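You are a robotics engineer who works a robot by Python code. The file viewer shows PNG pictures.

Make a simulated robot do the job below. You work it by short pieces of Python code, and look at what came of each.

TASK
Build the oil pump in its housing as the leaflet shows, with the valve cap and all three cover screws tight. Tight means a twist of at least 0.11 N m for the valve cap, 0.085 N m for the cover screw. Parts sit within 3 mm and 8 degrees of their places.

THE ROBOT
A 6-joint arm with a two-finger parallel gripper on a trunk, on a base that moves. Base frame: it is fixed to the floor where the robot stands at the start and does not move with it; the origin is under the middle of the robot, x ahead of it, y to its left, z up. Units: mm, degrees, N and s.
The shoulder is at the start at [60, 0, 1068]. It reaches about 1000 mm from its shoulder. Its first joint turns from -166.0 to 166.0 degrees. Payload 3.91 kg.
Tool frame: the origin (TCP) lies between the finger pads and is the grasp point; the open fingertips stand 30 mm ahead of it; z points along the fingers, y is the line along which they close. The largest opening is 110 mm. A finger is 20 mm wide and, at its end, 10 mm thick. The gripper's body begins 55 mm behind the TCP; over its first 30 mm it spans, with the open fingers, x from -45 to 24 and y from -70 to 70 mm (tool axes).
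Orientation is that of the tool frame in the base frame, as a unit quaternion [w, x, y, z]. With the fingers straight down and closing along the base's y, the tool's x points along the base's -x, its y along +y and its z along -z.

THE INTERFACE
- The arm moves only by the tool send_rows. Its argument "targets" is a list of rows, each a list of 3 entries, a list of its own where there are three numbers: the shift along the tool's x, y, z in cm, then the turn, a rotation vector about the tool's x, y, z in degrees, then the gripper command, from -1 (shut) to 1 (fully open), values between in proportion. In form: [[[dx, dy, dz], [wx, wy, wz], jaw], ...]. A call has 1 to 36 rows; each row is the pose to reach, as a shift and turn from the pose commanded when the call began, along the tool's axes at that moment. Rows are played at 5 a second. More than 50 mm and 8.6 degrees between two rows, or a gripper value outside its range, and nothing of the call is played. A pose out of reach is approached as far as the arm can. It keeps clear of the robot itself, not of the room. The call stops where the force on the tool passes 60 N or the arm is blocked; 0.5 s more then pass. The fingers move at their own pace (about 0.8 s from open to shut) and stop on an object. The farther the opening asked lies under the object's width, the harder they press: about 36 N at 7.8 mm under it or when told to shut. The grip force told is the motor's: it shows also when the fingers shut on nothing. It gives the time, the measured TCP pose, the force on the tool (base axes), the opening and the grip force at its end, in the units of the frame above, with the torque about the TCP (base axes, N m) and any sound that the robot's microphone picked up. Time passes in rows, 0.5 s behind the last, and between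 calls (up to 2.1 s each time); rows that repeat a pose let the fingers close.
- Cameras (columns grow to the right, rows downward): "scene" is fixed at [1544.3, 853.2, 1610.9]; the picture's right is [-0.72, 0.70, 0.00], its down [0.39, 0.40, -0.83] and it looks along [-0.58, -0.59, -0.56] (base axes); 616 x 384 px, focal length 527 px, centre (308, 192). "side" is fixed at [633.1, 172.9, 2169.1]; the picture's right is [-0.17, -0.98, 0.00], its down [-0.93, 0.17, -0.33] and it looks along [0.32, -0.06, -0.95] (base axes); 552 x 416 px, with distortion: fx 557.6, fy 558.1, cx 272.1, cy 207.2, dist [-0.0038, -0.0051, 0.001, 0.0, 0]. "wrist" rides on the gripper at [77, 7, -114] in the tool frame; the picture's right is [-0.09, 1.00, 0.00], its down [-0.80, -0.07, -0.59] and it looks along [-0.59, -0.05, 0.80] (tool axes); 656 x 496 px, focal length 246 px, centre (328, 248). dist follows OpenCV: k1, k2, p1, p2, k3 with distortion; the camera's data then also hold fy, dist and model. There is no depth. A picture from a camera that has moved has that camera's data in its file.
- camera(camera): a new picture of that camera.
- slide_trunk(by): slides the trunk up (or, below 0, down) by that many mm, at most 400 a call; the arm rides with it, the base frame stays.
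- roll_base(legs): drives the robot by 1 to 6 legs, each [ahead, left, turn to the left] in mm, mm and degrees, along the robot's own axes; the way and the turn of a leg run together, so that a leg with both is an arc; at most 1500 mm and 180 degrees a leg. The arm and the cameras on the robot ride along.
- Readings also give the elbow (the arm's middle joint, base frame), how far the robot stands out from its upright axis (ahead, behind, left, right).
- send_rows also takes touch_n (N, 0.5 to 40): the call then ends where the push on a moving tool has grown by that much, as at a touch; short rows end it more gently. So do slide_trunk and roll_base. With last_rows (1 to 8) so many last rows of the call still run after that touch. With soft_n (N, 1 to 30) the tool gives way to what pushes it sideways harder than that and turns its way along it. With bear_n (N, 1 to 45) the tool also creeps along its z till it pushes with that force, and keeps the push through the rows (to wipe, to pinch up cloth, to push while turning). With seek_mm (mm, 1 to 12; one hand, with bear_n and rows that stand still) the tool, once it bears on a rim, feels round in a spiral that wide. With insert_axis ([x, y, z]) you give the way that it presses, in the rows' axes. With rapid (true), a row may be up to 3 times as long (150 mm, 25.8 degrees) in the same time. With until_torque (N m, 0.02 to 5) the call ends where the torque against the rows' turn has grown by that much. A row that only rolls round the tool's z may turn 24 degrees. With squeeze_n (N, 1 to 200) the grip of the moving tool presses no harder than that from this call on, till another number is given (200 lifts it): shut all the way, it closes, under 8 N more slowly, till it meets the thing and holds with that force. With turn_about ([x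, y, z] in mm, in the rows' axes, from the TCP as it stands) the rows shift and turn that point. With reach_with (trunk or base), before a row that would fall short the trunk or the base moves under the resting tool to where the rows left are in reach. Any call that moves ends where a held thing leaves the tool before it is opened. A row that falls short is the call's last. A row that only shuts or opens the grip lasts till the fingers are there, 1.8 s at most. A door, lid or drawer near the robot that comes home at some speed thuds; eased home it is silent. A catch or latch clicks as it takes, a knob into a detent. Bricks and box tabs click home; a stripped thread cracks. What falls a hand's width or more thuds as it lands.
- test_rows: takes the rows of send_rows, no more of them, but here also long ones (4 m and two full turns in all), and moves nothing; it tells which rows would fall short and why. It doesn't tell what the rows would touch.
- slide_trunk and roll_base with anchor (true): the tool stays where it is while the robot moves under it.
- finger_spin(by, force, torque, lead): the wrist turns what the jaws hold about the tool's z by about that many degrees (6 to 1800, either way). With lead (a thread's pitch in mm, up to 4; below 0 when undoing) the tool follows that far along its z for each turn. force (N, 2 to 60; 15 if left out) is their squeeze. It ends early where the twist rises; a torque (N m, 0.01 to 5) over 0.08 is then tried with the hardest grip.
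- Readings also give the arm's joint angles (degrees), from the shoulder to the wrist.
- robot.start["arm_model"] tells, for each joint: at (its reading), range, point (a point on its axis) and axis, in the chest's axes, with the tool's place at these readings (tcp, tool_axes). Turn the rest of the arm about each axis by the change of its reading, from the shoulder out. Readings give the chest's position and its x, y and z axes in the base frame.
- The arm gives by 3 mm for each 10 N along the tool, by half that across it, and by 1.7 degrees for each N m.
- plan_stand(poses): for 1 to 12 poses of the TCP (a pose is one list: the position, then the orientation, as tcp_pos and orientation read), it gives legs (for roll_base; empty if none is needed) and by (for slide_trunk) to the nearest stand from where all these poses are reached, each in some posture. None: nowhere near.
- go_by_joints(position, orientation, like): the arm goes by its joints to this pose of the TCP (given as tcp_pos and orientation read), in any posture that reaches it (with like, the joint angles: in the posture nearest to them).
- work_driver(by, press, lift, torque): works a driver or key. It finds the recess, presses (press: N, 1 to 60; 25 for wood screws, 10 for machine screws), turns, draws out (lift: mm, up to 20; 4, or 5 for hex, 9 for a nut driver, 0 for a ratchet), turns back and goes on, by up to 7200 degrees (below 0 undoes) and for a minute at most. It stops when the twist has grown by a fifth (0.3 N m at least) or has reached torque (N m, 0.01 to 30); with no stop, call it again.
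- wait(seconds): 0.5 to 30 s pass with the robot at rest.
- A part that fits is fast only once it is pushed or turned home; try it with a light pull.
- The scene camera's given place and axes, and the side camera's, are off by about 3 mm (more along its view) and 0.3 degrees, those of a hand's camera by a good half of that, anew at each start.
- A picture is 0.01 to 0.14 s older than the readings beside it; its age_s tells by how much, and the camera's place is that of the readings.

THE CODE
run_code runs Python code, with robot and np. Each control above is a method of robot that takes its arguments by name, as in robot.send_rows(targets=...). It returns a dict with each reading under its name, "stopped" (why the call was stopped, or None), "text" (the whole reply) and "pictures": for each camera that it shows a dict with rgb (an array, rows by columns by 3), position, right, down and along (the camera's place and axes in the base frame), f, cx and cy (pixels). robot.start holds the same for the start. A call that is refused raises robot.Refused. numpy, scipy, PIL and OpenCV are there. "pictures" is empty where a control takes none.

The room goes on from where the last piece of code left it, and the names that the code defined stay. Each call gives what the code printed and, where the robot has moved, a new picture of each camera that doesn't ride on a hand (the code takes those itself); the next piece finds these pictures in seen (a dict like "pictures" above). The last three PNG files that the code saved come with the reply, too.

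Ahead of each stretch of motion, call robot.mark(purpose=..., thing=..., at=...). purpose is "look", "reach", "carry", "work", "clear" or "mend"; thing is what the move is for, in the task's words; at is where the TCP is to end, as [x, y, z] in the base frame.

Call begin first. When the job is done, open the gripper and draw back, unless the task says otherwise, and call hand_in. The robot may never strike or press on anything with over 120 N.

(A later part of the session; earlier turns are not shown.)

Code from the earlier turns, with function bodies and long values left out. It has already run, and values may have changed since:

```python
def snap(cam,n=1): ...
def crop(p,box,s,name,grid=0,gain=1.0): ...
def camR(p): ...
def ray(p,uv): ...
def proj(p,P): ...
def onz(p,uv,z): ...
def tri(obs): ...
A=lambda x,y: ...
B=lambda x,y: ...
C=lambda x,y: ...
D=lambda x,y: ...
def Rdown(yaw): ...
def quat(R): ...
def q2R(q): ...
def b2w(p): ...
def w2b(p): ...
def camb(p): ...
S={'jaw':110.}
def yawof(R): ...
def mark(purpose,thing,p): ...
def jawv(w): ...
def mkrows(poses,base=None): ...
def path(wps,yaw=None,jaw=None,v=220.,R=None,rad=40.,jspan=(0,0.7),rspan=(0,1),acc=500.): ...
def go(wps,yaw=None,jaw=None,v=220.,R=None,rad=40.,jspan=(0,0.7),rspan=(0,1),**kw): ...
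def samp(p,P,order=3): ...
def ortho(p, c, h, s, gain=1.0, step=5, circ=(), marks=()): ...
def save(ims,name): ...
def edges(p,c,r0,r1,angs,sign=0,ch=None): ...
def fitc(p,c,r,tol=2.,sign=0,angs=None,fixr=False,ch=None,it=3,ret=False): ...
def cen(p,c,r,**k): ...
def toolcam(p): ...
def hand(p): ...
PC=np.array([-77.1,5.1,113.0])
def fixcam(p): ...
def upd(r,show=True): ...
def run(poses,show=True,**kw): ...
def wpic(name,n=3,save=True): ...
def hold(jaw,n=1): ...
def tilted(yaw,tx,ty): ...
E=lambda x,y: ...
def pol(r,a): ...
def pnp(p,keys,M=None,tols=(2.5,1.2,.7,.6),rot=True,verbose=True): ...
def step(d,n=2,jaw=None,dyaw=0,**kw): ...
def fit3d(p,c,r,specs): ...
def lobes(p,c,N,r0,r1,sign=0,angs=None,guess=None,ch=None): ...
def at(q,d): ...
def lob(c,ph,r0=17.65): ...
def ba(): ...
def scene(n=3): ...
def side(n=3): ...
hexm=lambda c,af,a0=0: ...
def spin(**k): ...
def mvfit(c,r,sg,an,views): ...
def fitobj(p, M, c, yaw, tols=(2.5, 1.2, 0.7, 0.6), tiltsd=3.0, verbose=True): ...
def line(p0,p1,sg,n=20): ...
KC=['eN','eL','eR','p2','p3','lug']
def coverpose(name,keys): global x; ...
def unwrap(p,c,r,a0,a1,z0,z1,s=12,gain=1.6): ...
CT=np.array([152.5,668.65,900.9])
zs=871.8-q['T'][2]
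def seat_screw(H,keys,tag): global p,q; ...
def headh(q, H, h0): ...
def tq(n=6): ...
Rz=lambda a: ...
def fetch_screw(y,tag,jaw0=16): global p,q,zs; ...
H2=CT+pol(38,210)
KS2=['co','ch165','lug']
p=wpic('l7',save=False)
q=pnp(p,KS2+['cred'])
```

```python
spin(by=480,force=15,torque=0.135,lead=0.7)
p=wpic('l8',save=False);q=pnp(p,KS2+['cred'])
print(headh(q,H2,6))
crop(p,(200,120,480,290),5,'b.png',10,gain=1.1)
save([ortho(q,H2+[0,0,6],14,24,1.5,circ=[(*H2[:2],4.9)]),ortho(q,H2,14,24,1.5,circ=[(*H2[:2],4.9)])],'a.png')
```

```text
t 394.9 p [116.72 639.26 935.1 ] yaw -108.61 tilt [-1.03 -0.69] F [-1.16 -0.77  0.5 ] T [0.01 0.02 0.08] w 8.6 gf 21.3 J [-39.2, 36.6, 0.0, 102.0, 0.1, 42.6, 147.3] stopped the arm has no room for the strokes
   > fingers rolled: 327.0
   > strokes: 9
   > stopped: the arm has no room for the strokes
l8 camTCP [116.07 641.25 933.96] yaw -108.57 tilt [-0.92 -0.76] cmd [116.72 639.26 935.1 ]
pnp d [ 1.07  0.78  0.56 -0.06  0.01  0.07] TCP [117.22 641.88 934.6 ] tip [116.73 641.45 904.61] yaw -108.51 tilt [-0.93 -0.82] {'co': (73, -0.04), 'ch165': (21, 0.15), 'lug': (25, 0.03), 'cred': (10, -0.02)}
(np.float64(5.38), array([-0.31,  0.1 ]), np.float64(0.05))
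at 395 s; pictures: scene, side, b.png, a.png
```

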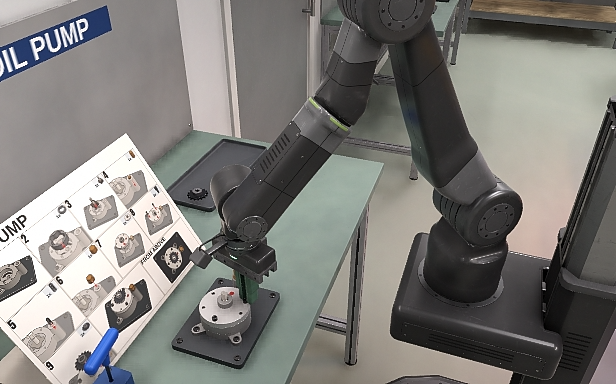

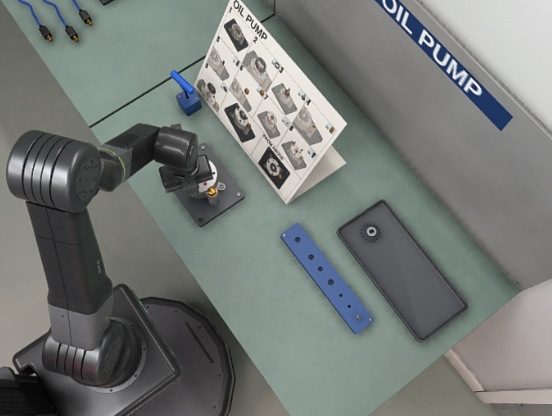

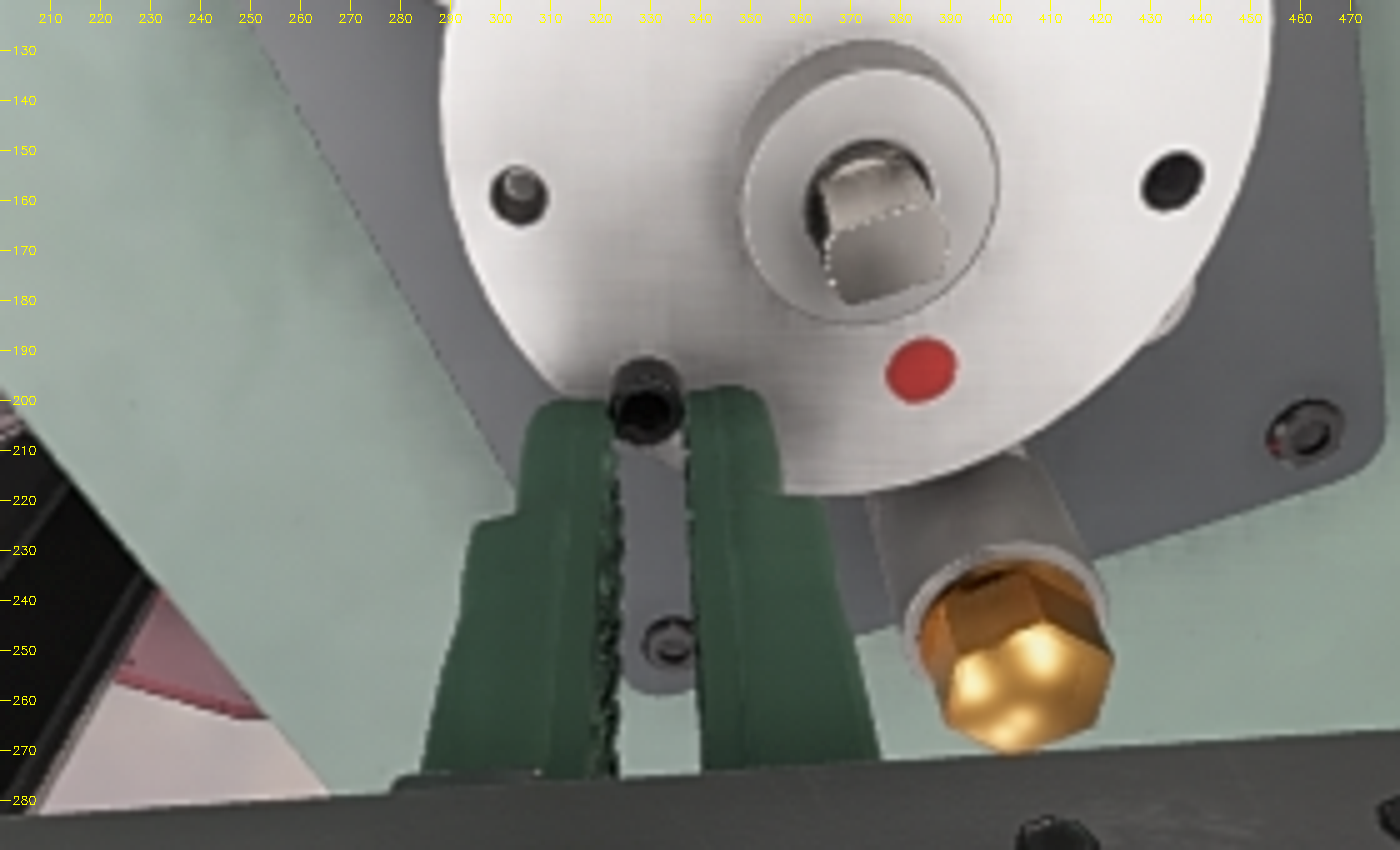

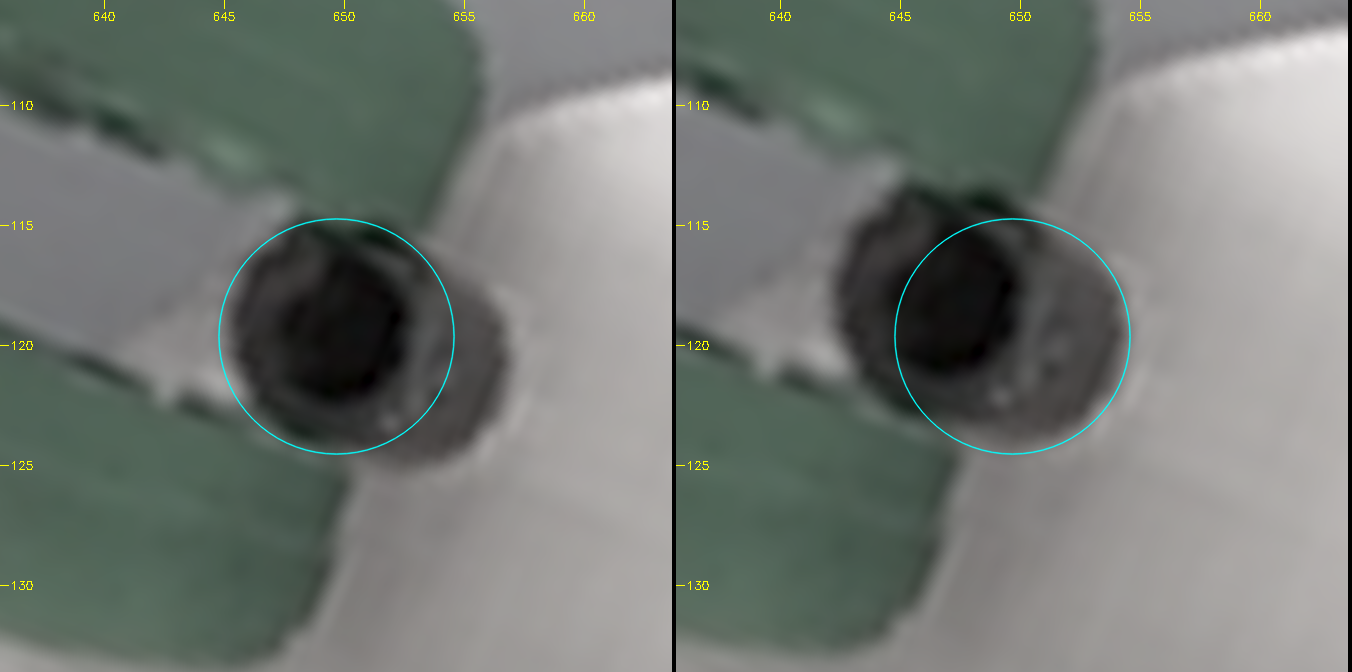

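```python
S['p']=q['T'].copy();S['R']=tilted(-108.6,-.85,-.7)
tg=H2+[0,0,33.3]
mark('mend','cover screw',tg)
S['jaw']=15
run(hold(15,2)+path([tg+[-.4,-.3,.7]],yaw=-105,v=40))
p=wpic('l9',save=False);q=pnp(p,KS2+['cred']);S['p']=q['T'].copy();e=tg-q['T'];print(e)
if np.linalg.norm(e)<3:
    b=S['p']+e*.8
    run([(b,Rdown(y),15) for y in(-103,-93,-73,-51,-29,-8,7,14)])
    p=wpic('l10',save=False);q=pnp(p,KS2);S['p']=q['T'].copy();e=tg-q['T'];print(e)
    print(headh(q,H2,6))
save([ortho(q,H2+[0,0,6],14,24,1.5,circ=[(*H2[:2],4.9)]),ortho(q,H2,14,24,1.5,circ=[(*H2[:2],4.9)])],'a.png')
```

```text
t 396.4 p [116.85 649.01 935.  ] yaw -105.16 tilt [0.15 0.07] F [ 0.45 -0.45  0.  ] T [-0.04  0.03 -0.04] w 15.5 gf 0.0 J [-40.1, 36.5, 0.0, 101.9, -0.1, 41.4, 144.9] stopped None
l9 camTCP [117.45 648.25 935.89] yaw -105.14 tilt [0.15 0.03] cmd [119.19 649.35 934.9 ]
pnp d [ 1.31  2.22 -0.54 -0.07 -0.02  0.02] TCP [118.83 650.32 935.44] tip [118.92 650.3  905.44] yaw -105.11 tilt [ 0.17 -0.04] {'co': (71, -0.05), 'ch165': (18, 0.12), 'lug': (26, 0.05), 'cred': (9, -0.0)}
[ 0.76 -0.67 -1.24]
t 398.5 p [119.32 647.68 933.2 ] yaw 13.90 tilt [0. 0.] F [0.18 0.13 2.  ] T [-0.03  0.01 -0.01] w 15.5 gf 0.1 J [-39.8, 36.8, 0.0, 101.8, 0.0, 41.3, 25.6] stopped None
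l10 camTCP [117.24 648.35 933.36] yaw 13.85 tilt [-0.08 -0.13] cmd [119.44 649.78 934.45]
pnp d [ 2.33  1.13 -1.51 -0.07 -0.01  0.05] TCP [119.57 649.4  931.84] tip [119.53 649.29 901.84] yaw 13.90 tilt [-0.08 -0.21] {'co': (29, -0.01), 'ch165': (17, 0.06), 'lug': (25, 0.02)}
[0.02 0.25 2.36]
(np.float64(5.5), array([-0.16,  0.63]), np.float64(0.05))
at 398 s; pictures: scene, side, a.png
```

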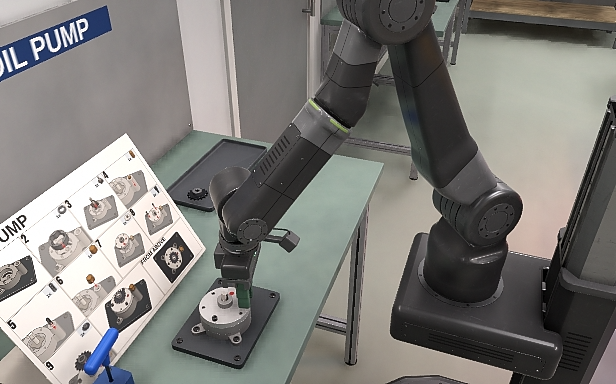

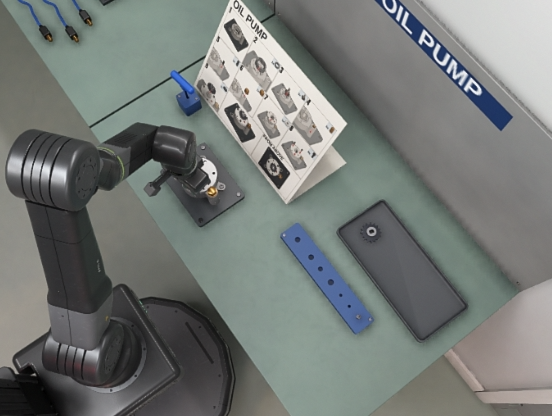

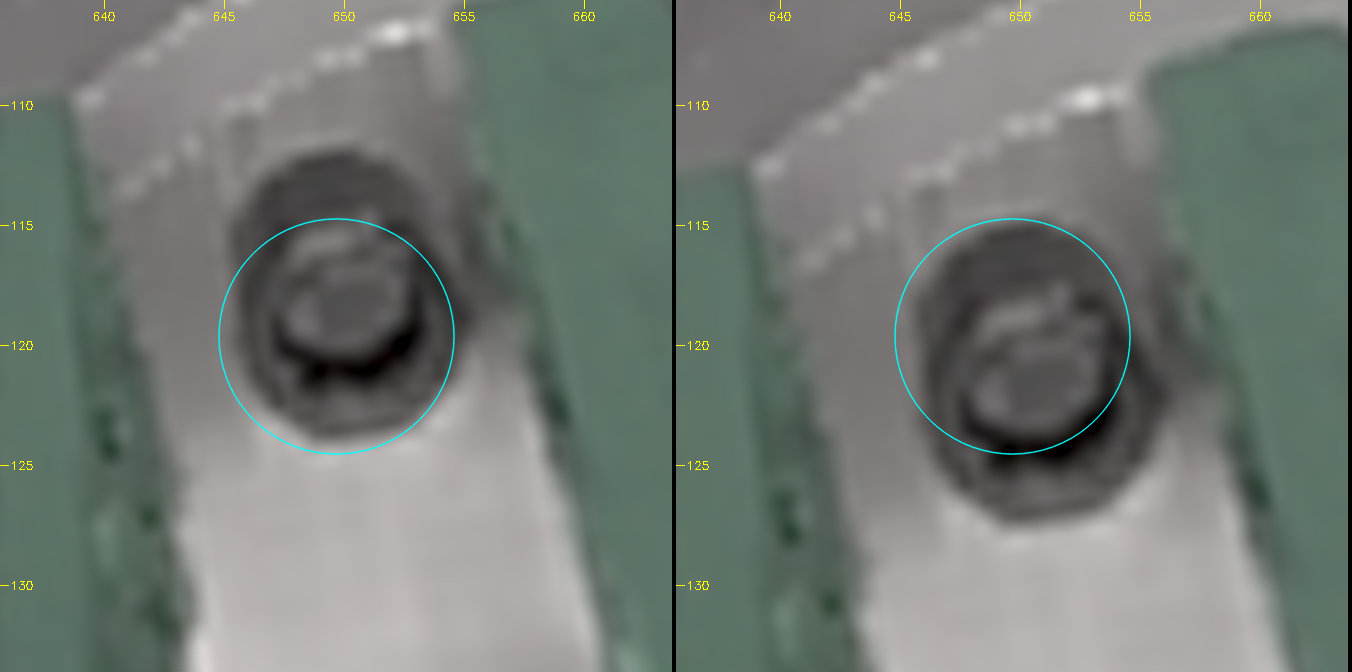

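```python
def pnp2(p,keys,M=None,T0=None,verbose=True):
    p=dict(p);T0=(p['cmd']*2+p['T']+p['tcp']+[1.6,1.2,1.2])/4 if T0 is None else T0
    p['position']=T0+p['H']@PC;return pnp(p,keys,M,verbose=verbose)
q=pnp2(p,KS2);q=pnp2(p,KC);q=pnp2(p,KS2+['p2','p3','eL','eR','voutN'])
print(headh(q,H2,6))
save([ortho(q,CT,55,9,1.,circ=[(*CT[:2],46),(*H2[:2],4.7)])],'a.png')
```

```text
pnp d [ 0.33  0.27 -2.24 -0.08  0.01  0.05] TCP [119.56 649.39 931.9 ] tip [119.51 649.27 901.9 ] yaw 13.90 tilt [-0.09 -0.21] {'co': (29, -0.01), 'ch165': (17, 0.05), 'lug': (26, -0.0)}
pnp d [-0.68 -1.13 -0.58  0.09 -0.1   0.04] TCP [118.76 648.3  933.73] tip [118.77 648.28 903.73] yaw 13.89 tilt [ 0.01 -0.05] {'eN': (1, 0.04), 'eL': (26, -0.0), 'eR': (24, -0.02), 'p2': (16, 0.05), 'p3': (21, 0.09), 'lug': (26, 0.03)}
pnp d [-0.79 -0.62 -0.43 -0.05 -0.12  0.05] TCP [118.7  648.55 933.88] tip [118.72 648.45 903.89] yaw 13.91 tilt [ 0.04 -0.19] {'co': (21, -0.06), 'ch165': (9, 0.2), 'lug': (26, 0.09), 'p2': (17, 0.08), 'p3': (22, 0.06), 'eL': (24, 0.06), 'eR': (24, -0.01), 'voutN': (29, 0.05)}
(np.float64(5.9), array([ 0.01, -0.03]), np.float64(0.04))
at 398 s; pictures: a.png
```

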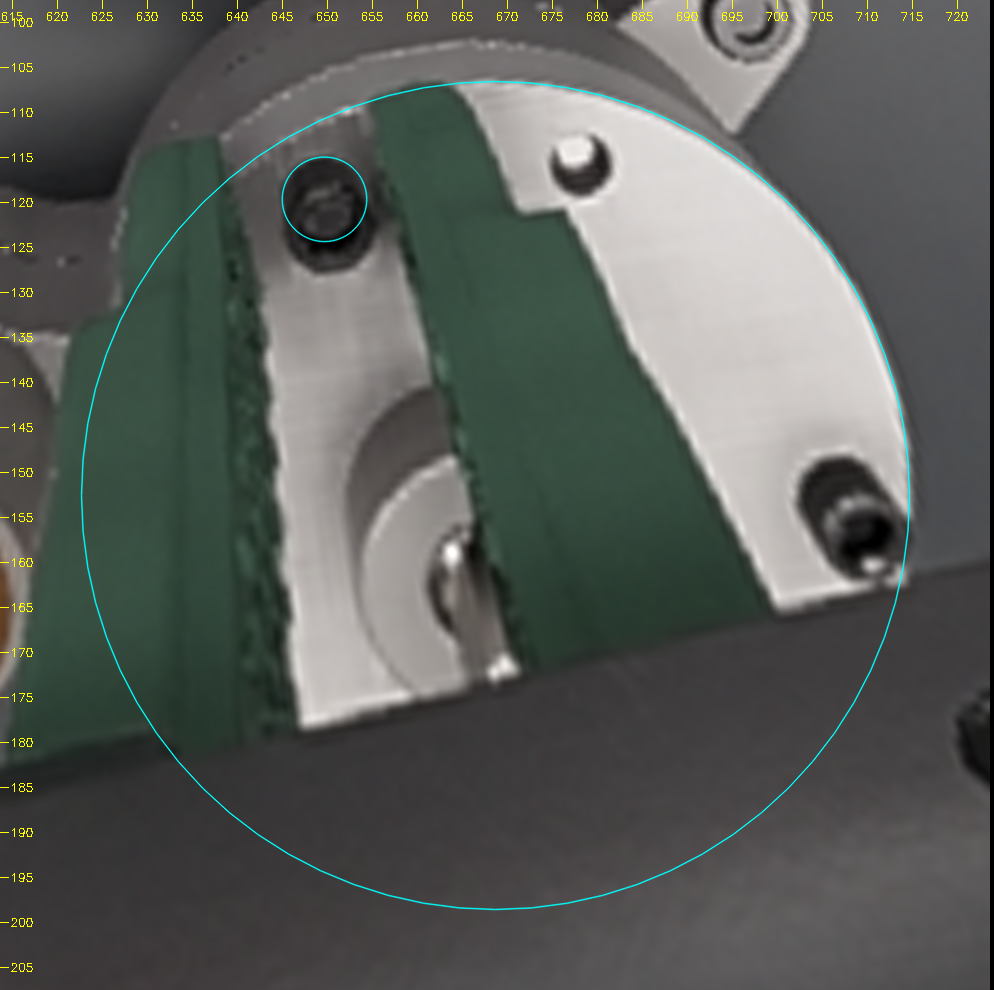

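```python
S['p']=q['T'].copy();KS2=KS2+['p2','p3','eL','eR','voutN']
mark('work','cover screw',H2+[0,0,33])
step([.7,.9,0],n=1,squeeze_n=200)
spin(by=120,force=15,torque=0.13,lead=0.5)
p=wpic('l11',save=False);q=pnp2(p,KS2)
print(headh(q,H2,6))
save([ortho(q,CT,55,9,1.,circ=[(*CT[:2],46),(*H2[:2],4.7)])],'a.png')
```

```text
t 399.1 p [118.95 649.2  933.  ] yaw 13.65 tilt [-0.07  0.09] F [-0.22 -0.    1.1 ] T [-0.02  0.01  0.  ] w 15.5 gf 0.1 J [-39.9, 36.9, 0.0, 101.6, 0.0, 41.5, 25.8] stopped None
t 406.0 p [118.91 649.11 933.  ] yaw -105.97 tilt [ 0.17 -0.19] F [-0.09 -0.63  0.5 ] T [-0.   -0.01 -0.03] w 15.6 gf 0.0 J [-40.0, 36.8, 0.0, 101.7, -0.3, 41.4, 145.7] stopped None
   > mean force: [0.38, 0.38, -0.5]
   > fingers rolled: 120.0
   > strokes: 2
l11 camTCP [118.55 649.79 933.9 ] yaw -105.88 tilt [ 0.14 -0.21] cmd [118.91 649.11 933.  ]
pnp d [0.5  0.77 0.56 0.03 0.   0.03] TCP [119.75 650.38 934.05] tip [119.83 650.28 904.05] yaw -105.85 tilt [ 0.14 -0.18] {'co': (71, -0.0), 'ch165': (19, 0.12), 'lug': (26, 0.1), 'p2': (18, -0.1), 'p3': (24, 0.16), 'eL': (14, -0.0), 'eR': (13, -0.06), 'voutN': (1, -0.18)}
(np.float64(5.29), array([-0.14,  0.05]), np.float64(0.06))
at 406 s; pictures: scene, side, a.png
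```

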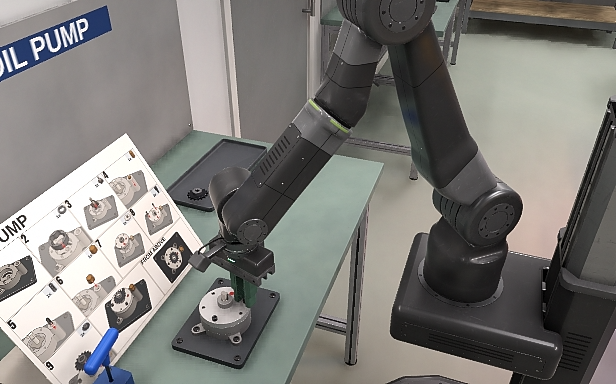

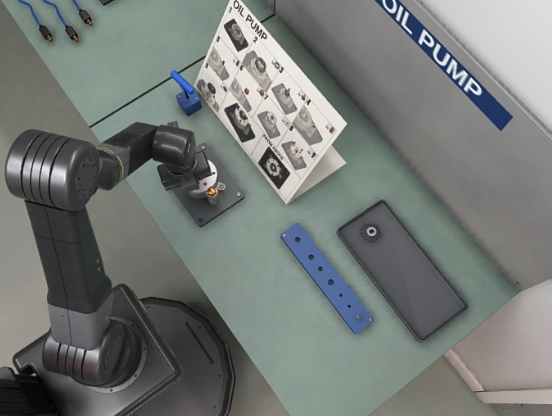

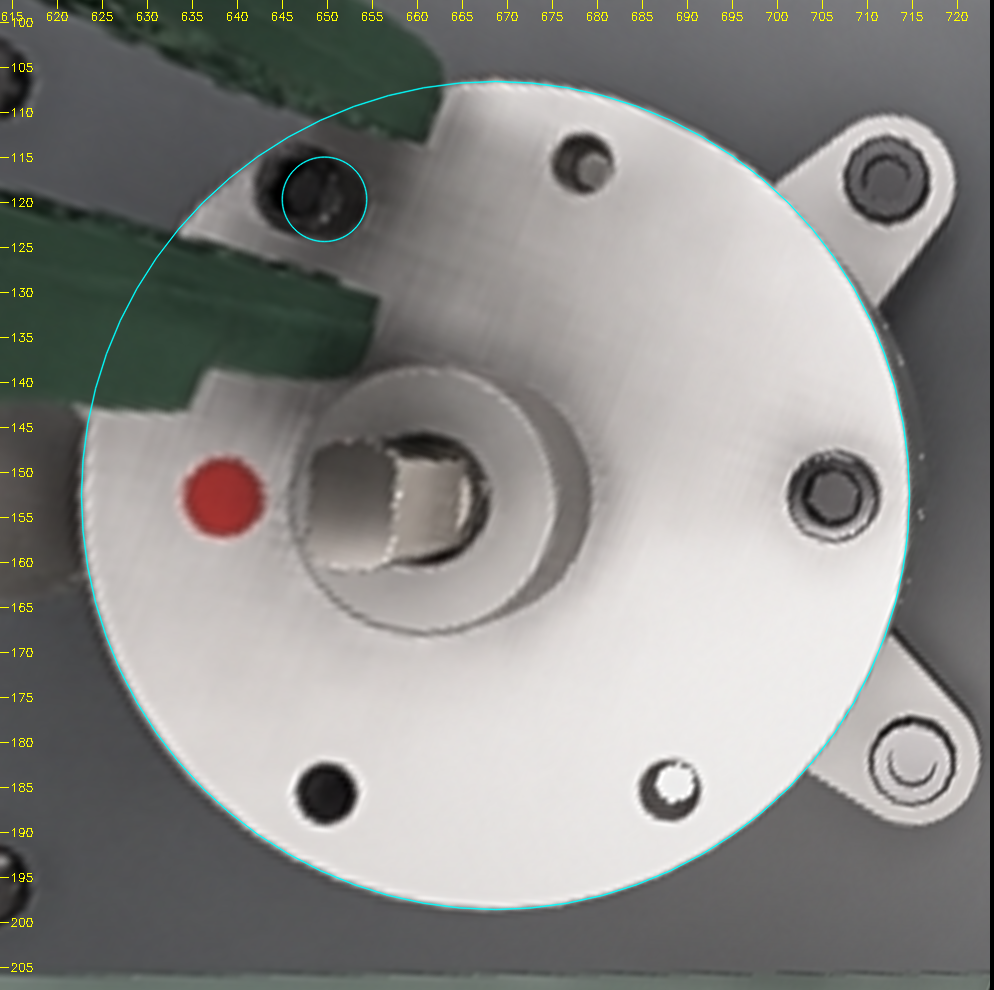

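```python
S['p']=q['T'].copy();b=S['p']+[0,-.3,0]
run([(b,Rdown(y),15.5) for y in(-96,-76,-56,-40,-34,-34)]+[(b,Rdown(-34),0)]*3,squeeze_n=200)
r=run([(S['p'],Rdown(-34-a),0) for a in(5,12,20,28,36,44,52,60)],until_torque=0.13)
p=wpic('l12',save=False);q=pnp2(p,KS2)
print(headh(q,H2,6))
save([ortho(q,H2+[0,0,6],14,24,1.5,circ=[(*H2[:2],4.9)])],'a.png')
```

```text
t 408.3 p [119.27 648.93 932.7 ] yaw -34.33 tilt [ 0.14 -0.08] F [-1.62  1.47  0.9 ] T [ 0.03 -0.    0.  ] w 8.8 gf 36.4 J [-40.0, 36.8, 0.0, 101.7, -0.3, 41.3, 74.1] stopped None
   > mean force: [0.31, 0.49, -0.08]
t 410.9 p [119.04 648.93 932.7 ] yaw -65.37 tilt [-0.   -0.23] F [ 0.22  0.67 -0.2 ] T [ 0.   -0.04  0.01] w 8.8 gf 36.2 J [-40.0, 36.9, 0.0, 101.6, -0.2, 41.6, 105.1] stopped stopped in row 5: the torque grew by the amount asked; the commanded pose is now the measured one
   > stopped in row 5: the torque grew by the amount asked; the commanded pose is now the measured one
   (resynced)
l12 camTCP [118.04 649.77 932.13] yaw -65.41 tilt [-0.04 -0.19] cmd [119.04 648.93 932.7 ]
pnp d [ 0.35  1.19  0.56 -0.19  0.03  0.04] TCP [119.53 650.27 933.65] tip [119.49 650.07 903.65] yaw -65.37 tilt [-0.08 -0.39] {'co': (72, -0.0), 'ch165': (16, 0.06), 'lug': (26, 0.06), 'p2': (10, -0.25), 'p3': (26, 0.12), 'eL': (7, -0.1), 'eR': (28, -0.01), 'voutN': (0, -0.05)}
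(np.float64(5.62), array([0.08, 0.04]), np.float64(0.07))
at 411 s; pictures: scene, side, a.png
```

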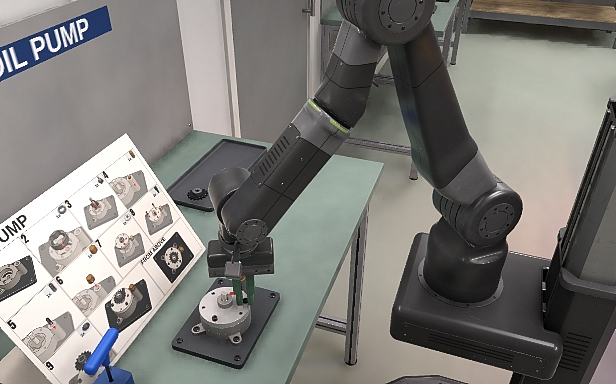

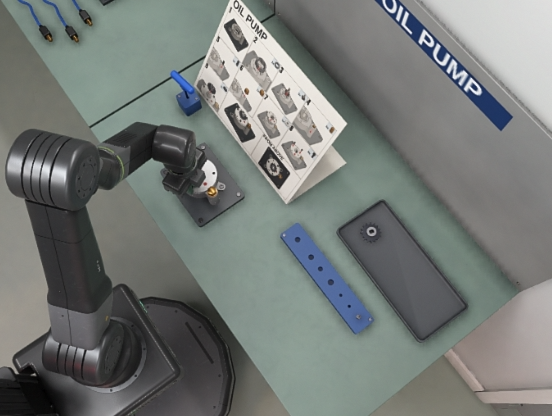

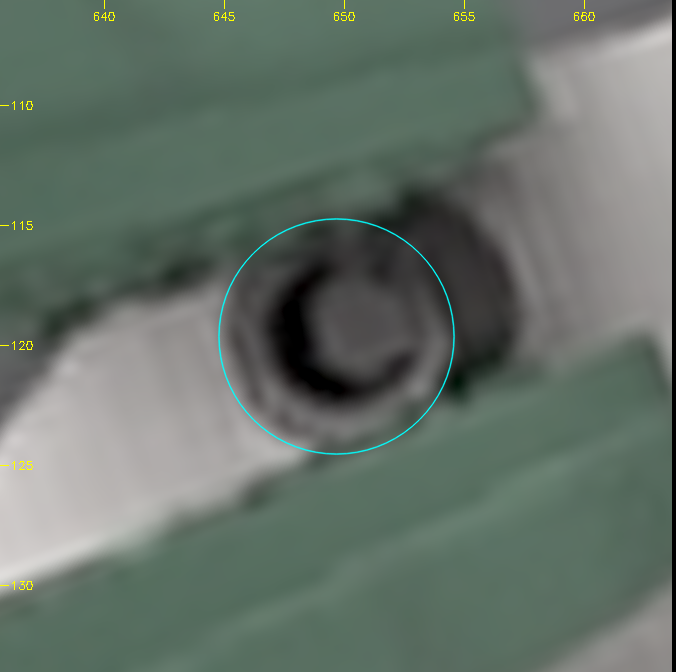

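```python
S['p']=q['T'].copy()
r=run([(S['p'],Rz(-a)@S['R'],0) for a in(7,15,23,31)],until_torque=0.15)
p=wpic('l13',save=False);q=pnp2(p,KS2)
print(headh(q,H2,6))
```

```text
t 411.9 p [119.13 649.11 932.8 ] yaw -74.57 tilt [-0.25 -0.21] F [-0.13 -0.27  0.6 ] T [0.   0.01 0.02] w 8.9 gf 35.5 J [-40.0, 37.0, 0.0, 101.5, -0.3, 41.9, 114.3] stopped stopped in row 3: the torque grew by the amount asked; the commanded pose is now the measured one
   > stopped in row 3: the torque grew by the amount asked; the commanded pose is now the measured one
   (resynced)
l13 camTCP [119.5  648.9  933.55] yaw -74.61 tilt [-0.22 -0.37] cmd [119.13 649.11 932.8 ]
pnp d [ 0.03  1.33  0.27 -0.17  0.06  0.11] TCP [119.68 650.39 933.76] tip [119.54 650.1  903.77] yaw -74.50 tilt [-0.28 -0.54] {'co': (73, 0.0), 'ch165': (17, 0.1), 'lug': (26, 0.06), 'p2': (13, -0.26), 'p3': (7, 0.07), 'eL': (5, -0.08), 'eR': (27, -0.03), 'voutN': (1, -0.07)}
(np.float64(5.34), array([-0.06, -0.01]), np.float64(0.07))
at 412 s; pictures: scene, side
```

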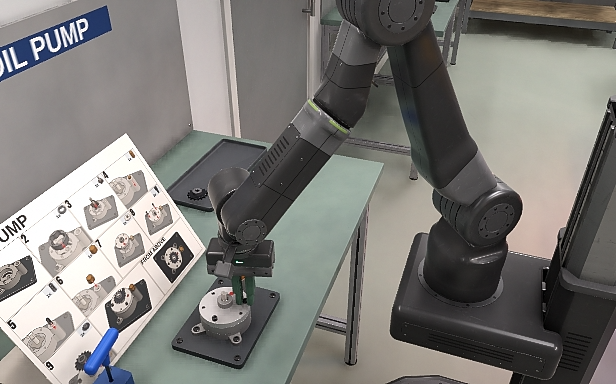

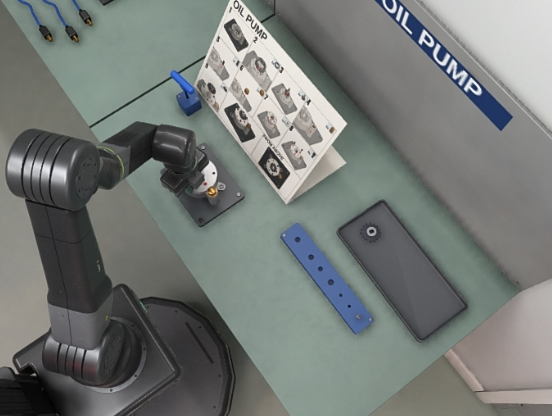

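```python
S['p']=q['T'].copy();S['R']=tilted(-74.55,-.2,-.3)
fetch_screw(167.6,'m')
```

```text
t 413.5 p [118.33 649.51 978.1 ] yaw -74.36 tilt [-0.15 -0.33] F [ 0.58 -0.4   0.3 ] T [-0.01 -0.04  0.02] w 15.8 gf 0.0 J [-40.1, 31.8, 0.0, 99.8, -0.3, 48.7, 114.4] stopped None
t 417.7 p [255.98 166.97 912.1 ] yaw -0.15 tilt [0.13 0.22] F [-0.22 -0.   -0.1 ] T [ 0.03 -0.    0.01] w 18.8 gf 0.1 J [20.8, 51.5, 0.0, 75.4, 0.2, 53.0, -21.2] stopped None
m1 camTCP [256.54 165.81 910.13] yaw -0.11 tilt [-0.05  0.09] cmd [257.3 167.6 912. ]
pnp d [-0.82  0.57  0.56 -0.01 -0.03  0.03] TCP [255.79 166.41 910.72] tip [255.78 166.45 880.72] yaw -0.09 tilt [-0.02  0.08] {'hp': (36, -0.07), 'hg': (36, -0.07), 'hc': (36, -0.01)}
t 418.5 p [258.03 167.74 899.  ] yaw -0.06 tilt [-0.02  0.26] F [-0.27 -0.09 -0.6 ] T [-0.04 -0.04  0.01] w 15.7 gf 0.1 J [20.7, 52.9, 0.0, 75.2, 0.2, 51.9, -21.1] stopped None
m2 camTCP [257.39 166.74 898.88] yaw 0.03 tilt [-0.15  0.2 ] cmd [257.3 167.6 898.1]
[-1.35 -0.11 -0.33]
t 420.3 p [258.39 168.01 898.  ] yaw -0.15 tilt [-0.1  -0.06] F [-0.76  0.49 -0.3 ] T [ 0.   -0.01  0.01] w 8.6 gf 24.2 J [20.6, 52.8, 0.0, 75.7, -0.2, 51.4, -20.8] stopped None
   > mean force: [0.04, 0.08, 0.29]
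m3 camTCP [255.97 167.15 898.  ] yaw -0.13 tilt [ 0.05 -0.26] cmd [257.71 167.63 898.2 ]
pnp d [ 0.82  0.27  0.26 -0.03 -0.03  0.04] TCP [256.86 167.42 898.31] tip [256.9  167.28 868.31] yaw -0.09 tilt [ 0.08 -0.28] {'hp': (33, -0.05), 'hg': (35, -0.05), 'hc': (36, 0.0)}
-26.510054501104833
at 420 s; pictures: scene, side, a.png
```

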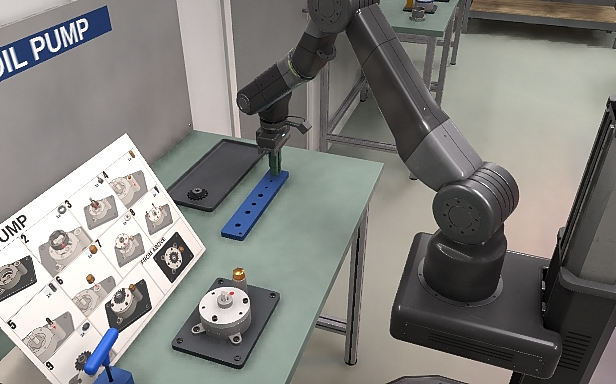

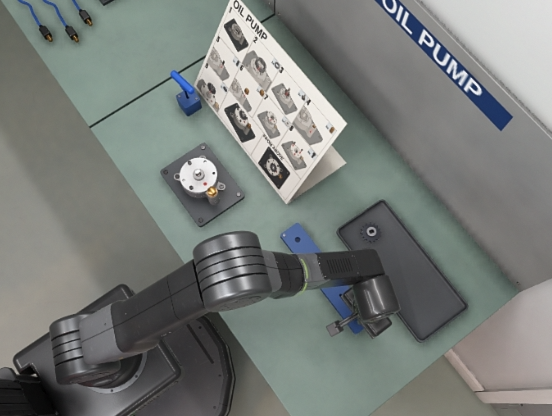

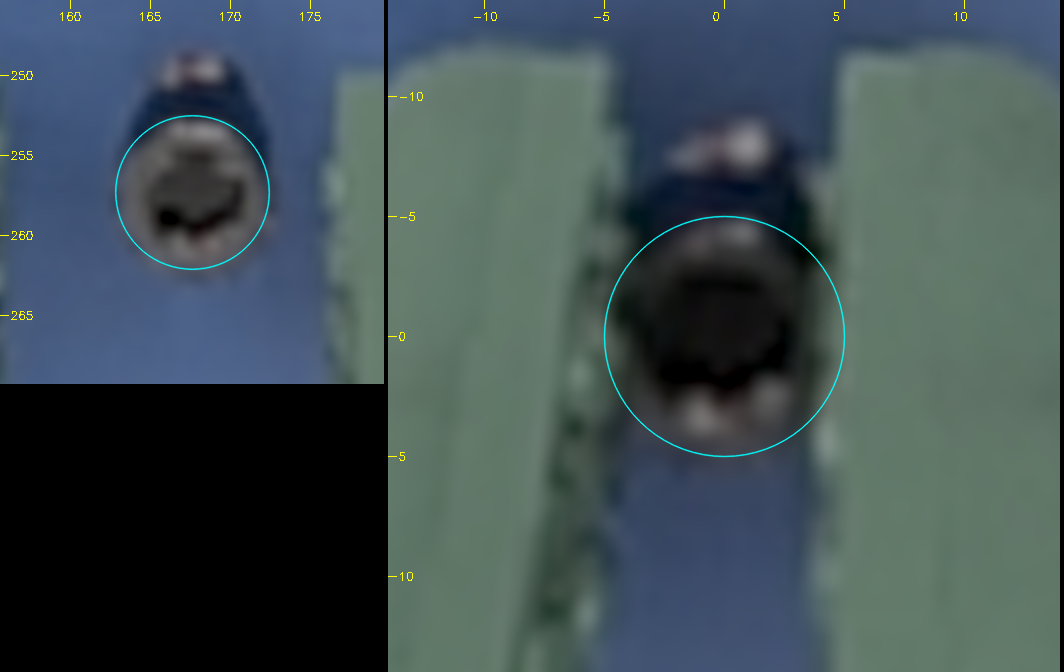

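```python
H3=CT+pol(38,330)
mark('carry','cover screw',H3+[0,0,36])
go([S['p']+[0,0,70],H3+[12,-70,96],H3+[0,0,88],H3+[0,0,55]],yaw=15,rad=35,rspan=(.1,.85))
KS3=['co','cred','ch165','lug','p2','p3','eL','eR','voutN']
p=wpic('m4',save=False);q=pnp2(p,KS3);print(at(q,[0,0,-46])-H3)
crop(p,(240,110,440,260),6,'b.png',10,gain=1.1)
save([ortho(hand(p),[0,0,zs],14,24,1.5,circ=[(0,0,5)]),ortho(hand(p),[0,0,zs-19.8],14,24,1.5,circ=[(0,0,3)])],'a.png')
```

```text
t 424.7 p [185.98 652.32 957.7 ] yaw 15.18 tilt [ 0.15 -0.18] F [-1.07 -0.36  0.3 ] T [-0.03 -0.02  0.  ] w 8.6 gf 24.3 J [-35.1, 39.5, 0.0, 90.3, -0.1, 50.1, 19.7] stopped None
m4 camTCP [185.56 651.35 957.34] yaw 15.11 tilt [ 0.05 -0.1 ] cmd [185.41 649.65 955.9 ]
pnp d [-0.14  1.38  0.26 -0.05 -0.07  0.04] TCP [185.98 652.39 957.35] tip [186.04 652.31 927.35] yaw 15.15 tilt [ 0.12 -0.15] {'co': (73, -0.09), 'cred': (8, -0.05), 'ch165': (13, 0.13), 'lug': (26, 0.1), 'p2': (18, 0.03), 'p3': (27, 0.0), 'eL': (25, 0.06), 'eR': (30, -0.05), 'voutN': (27, 0.05)}
[ 0.66  2.61 10.45]
at 425 s; pictures: scene, side, b.png, a.png
```

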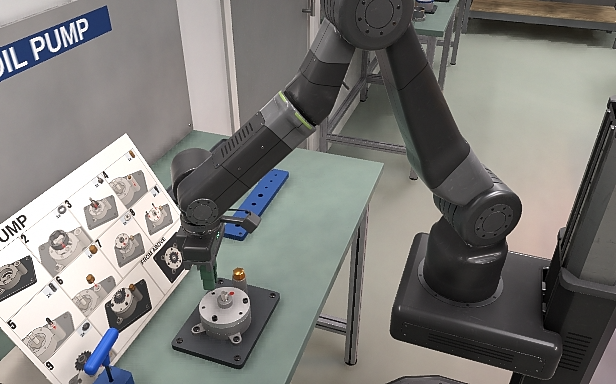

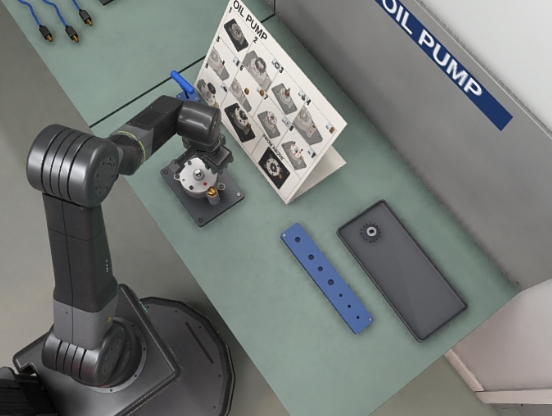

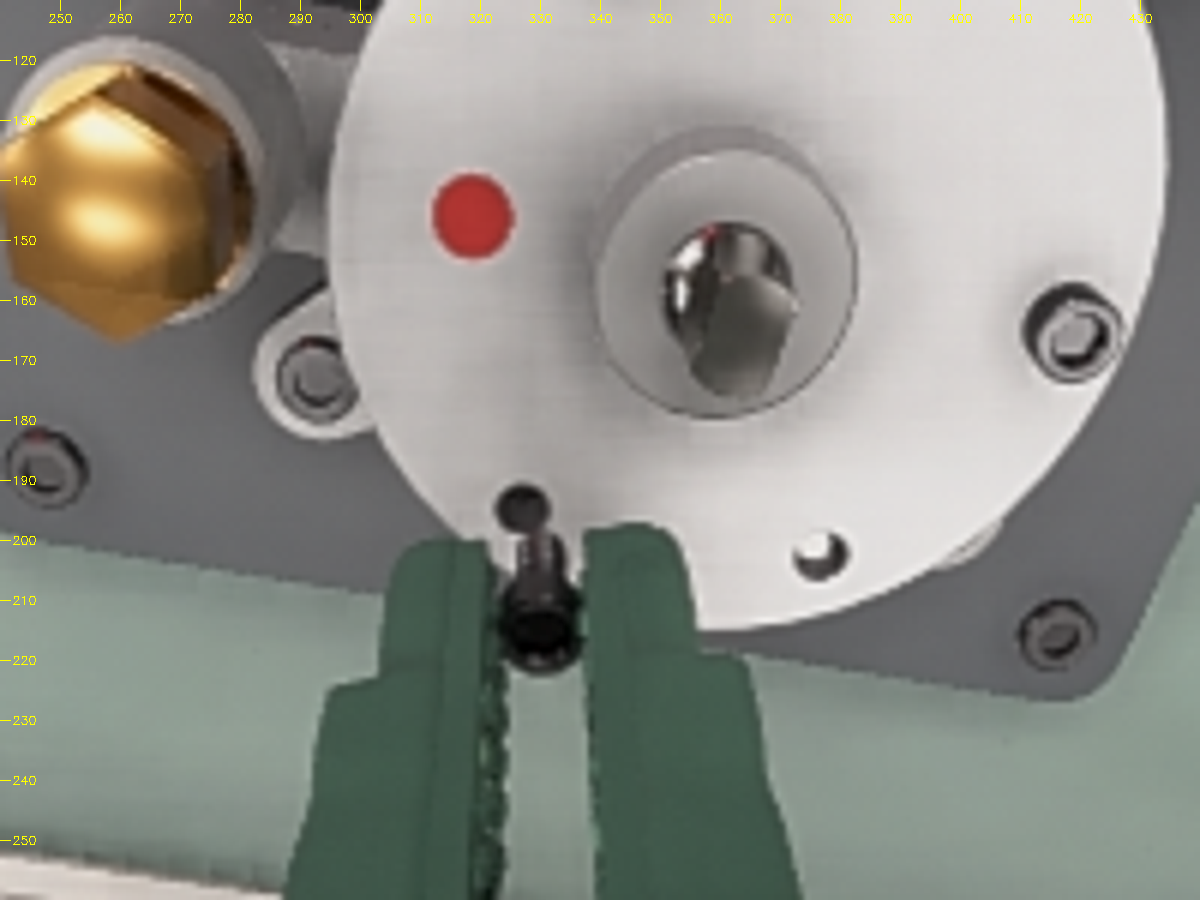

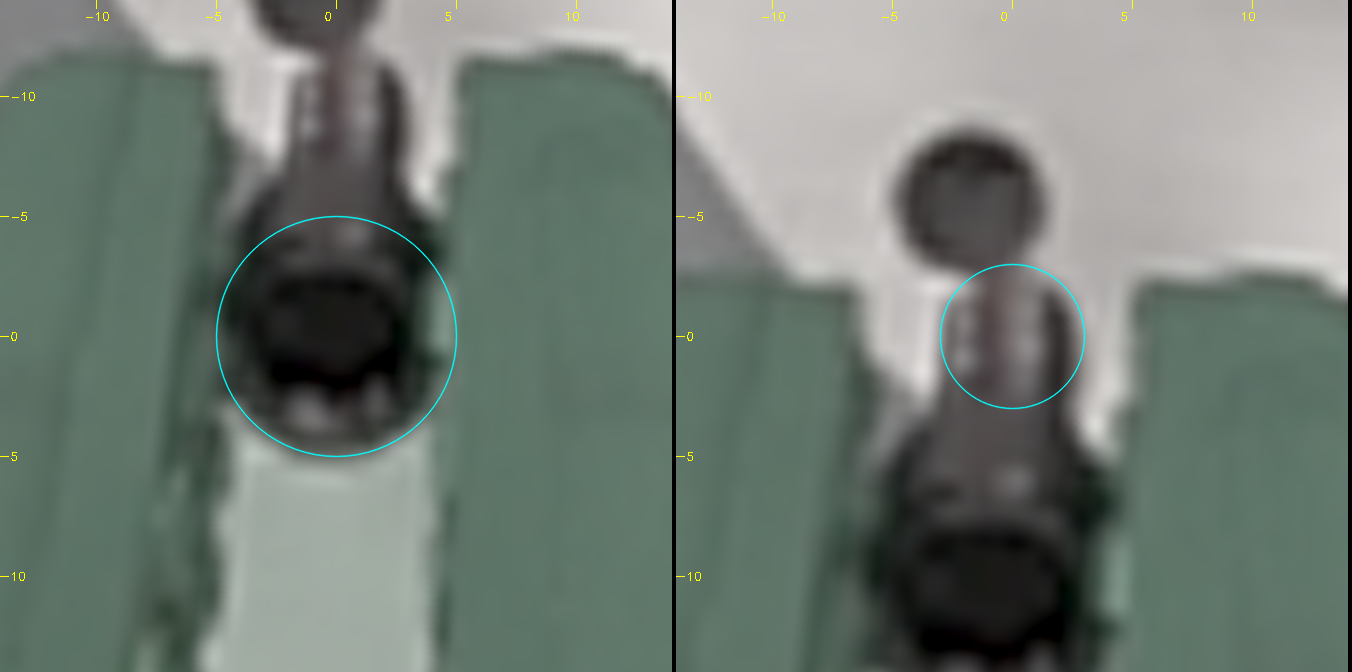

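```python
ST=np.array([-.1,-.1,-46.3]);KS3=['co','cred','ch165','ch30','voutN']
q=pnp(p,KS3+['ch330']);print(fitc(q,H3,3.25,1,1)[:2]-H3[:2])
seat_screw(H3,KS3,'m5')
print(headh(q,H3,10.5))
```

```text
pnp d [ 0.85  0.97  0.09 -0.    0.15 -0.01] TCP [186.11 652.3  957.23] tip [186.06 652.24 927.23] yaw 15.10 tilt [-0.1  -0.11] {'co': (72, -0.05), 'cred': (10, -0.03), 'ch165': (13, 0.15), 'ch30': (14, 0.13), 'voutN': (24, 0.11), 'ch330': (21, 0.1)}
[0.22 0.18]
t 425.6 p [183.72 647.97 948.7 ] yaw 15.18 tilt [ 0.15 -0.18] F [-0.18  0.31  0.8 ] T [-0.    0.04 -0.01] w 8.6 gf 24.1 J [-34.8, 40.0, 0.0, 91.1, -0.1, 48.8, 19.4] stopped None
m5a0 camTCP [184.15 648.67 949.03] yaw 15.16 tilt [ 0.04 -0.09] cmd [185.56 649.86 949.  ]
tip [-0.55 -1.77  2.11]
t 426.3 p [184.29 648.69 946.8 ] yaw 15.18 tilt [ 0.15 -0.18] F [-0.45 -0.23 -0.7 ] T [-0.03  0.01  0.01] w 8.6 gf 24.1 J [-34.9, 40.2, 0.0, 91.1, -0.1, 48.7, 19.4] stopped None
m5a1 camTCP [184.98 648.   947.94] yaw 15.04 tilt [ 0.03 -0.03] cmd [185.37 649.37 949.  ]
tip [-0.47 -1.14  1.21]
t 426.7 p [183.93 649.99 948.5 ] yaw 15.18 tilt [ 0.15 -0.18] F [0.85 0.59 0.1 ] T [ 0.02  0.   -0.01] w 8.6 gf 24.0 J [-34.9, 40.2, 0.0, 90.8, -0.1, 48.8, 19.5] stopped None
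m5a2 camTCP [186.09 650.91 947.97] yaw 15.08 tilt [ 0.09 -0.19] cmd [185.4  649.51 948.11]
tip [0.46 0.09 1.59]
t 428.9 p [186.08 650.04 936.5 ] yaw 15.18 tilt [ 0.15 -0.18] F [-1.12  1.34 -1.3 ] T [0.04 0.   0.  ] w 8.6 gf 24.1 J [-34.9, 41.4, 0.0, 91.2, -0.1, 47.3, 19.4] stopped stopped in row 8: the force on the tool changed by as much as was asked; the commanded pose now lies on the row's line, as far along as the tool got
   > stopped in row 8: the force on the tool changed by as much as was asked; the commanded pose now lies on the row's line, as far along as the tool got
   (resynced)
m5b camTCP [185.14 649.94 936.16] yaw 15.12 tilt [ 0.08 -0.21] cmd [186.08 650.04 936.5 ]
pnp d [ 0.9   0.02  1.44 -0.07  0.15  0.  ] TCP [185.74 649.83 937.38] tip [185.7  649.68 907.38] yaw 15.12 tilt [-0.07 -0.28] {'co': (69, -0.02), 'cred': (8, -0.02), 'ch165': (15, 0.15), 'ch30': (11, 0.15), 'voutN': (29, 0.06)}
tip [ 0.2  -0.17 -9.82]
(np.float64(10.73), array([ 0.07, -0.28]), np.float64(0.1))
at 429 s; pictures: scene, side, a.png
```

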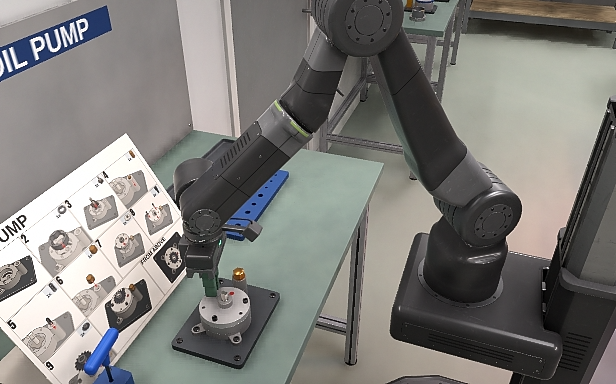

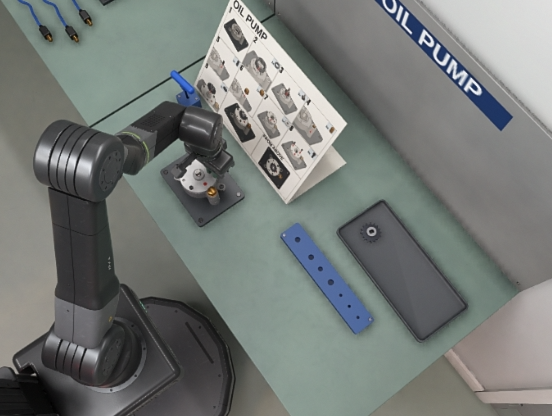

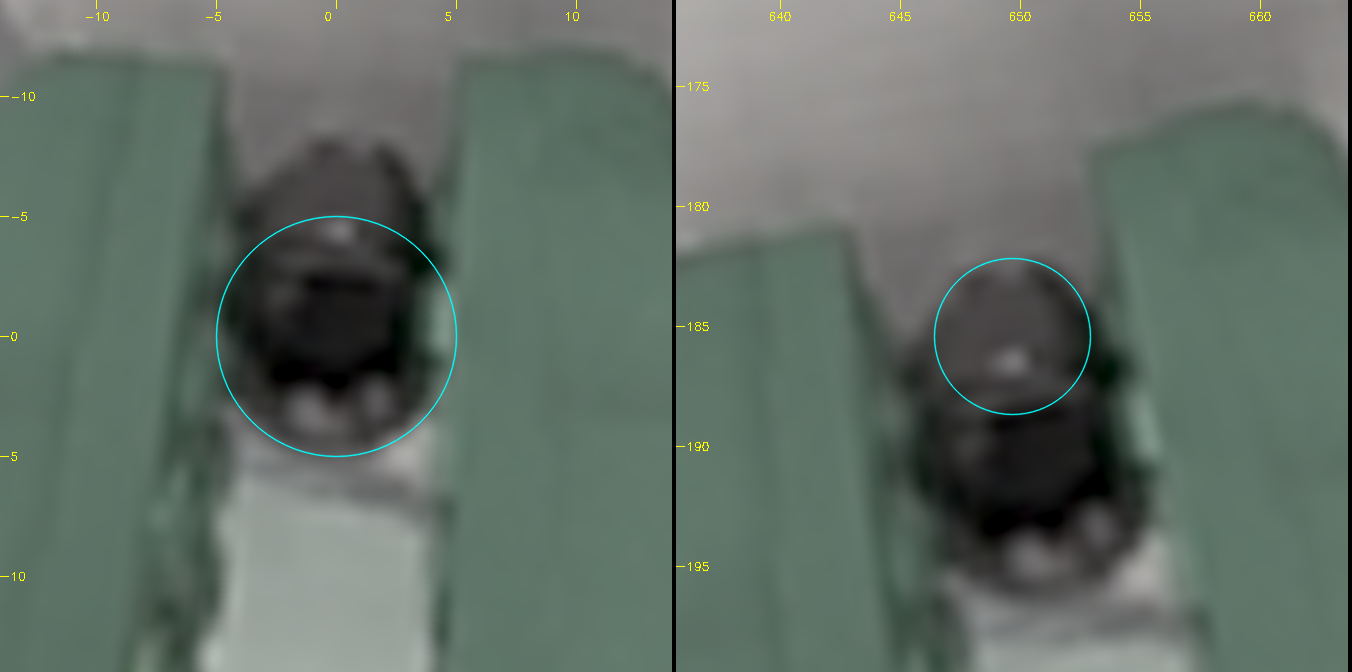

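```python
mark('work','cover screw',S['p']+[0,0,-4])
spin(by=1080,force=15,torque=0.135,lead=0.85)
p=wpic('m6',save=False);q=pnp2(p,KS3);e=q['T']-H3;print(e,headh(q,H3,7.7))
if not S['r']['stopped'] and np.hypot(*e[:2])<1.6 and e[2]>33 and S['r']['joint angles'][-1]<60:
    spin(by=1080,force=15,torque=0.135,lead=0.6)
    p=wpic('m7',save=False);q=pnp2(p,KS3);e=q['T']-H3;print(e,headh(q,H3,6))
save([ortho(q,CT,55,9,1.,circ=[(*CT[:2],46),(*H3[:2],4.7)]),ortho(q,H3+[0,0,6],14,24,1.5,circ=[(*H3[:2],4.9)])],'a.png')
```

```text
t 474.1 p [183.97 650.75 933.1 ] yaw -105.16 tilt [-0.63 -0.37] F [-0.    0.22  0.1 ] T [ 0.    0.01 -0.03] w 15.3 gf 0.0 J [-34.9, 41.9, 0.0, 90.9, 0.0, 47.9, 139.6] stopped None
   > mean force: [0.08, 0.52, -0.31]
   > fingers rolled: 1080.0
   > strokes: 9
m6 camTCP [185.43 649.2  933.87] yaw -105.07 tilt [-0.67 -0.43] cmd [183.97 650.75 933.1 ]
pnp d [ 1.46 -0.41  0.97 -0.    0.   -0.13] TCP [186.03 650.31 934.56] tip [185.67 650.08 904.56] yaw -105.20 tilt [-0.68 -0.43] {'co': (71, -0.01), 'cred': (0, 0.29), 'ch165': (14, 0.15), 'ch30': (16, 0.1)}
[ 0.62  0.66 33.66] (np.float64(7.86), array([ 0.09, -0.02]), np.float64(0.04))
at 474 s; pictures: scene, side, a.png
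```

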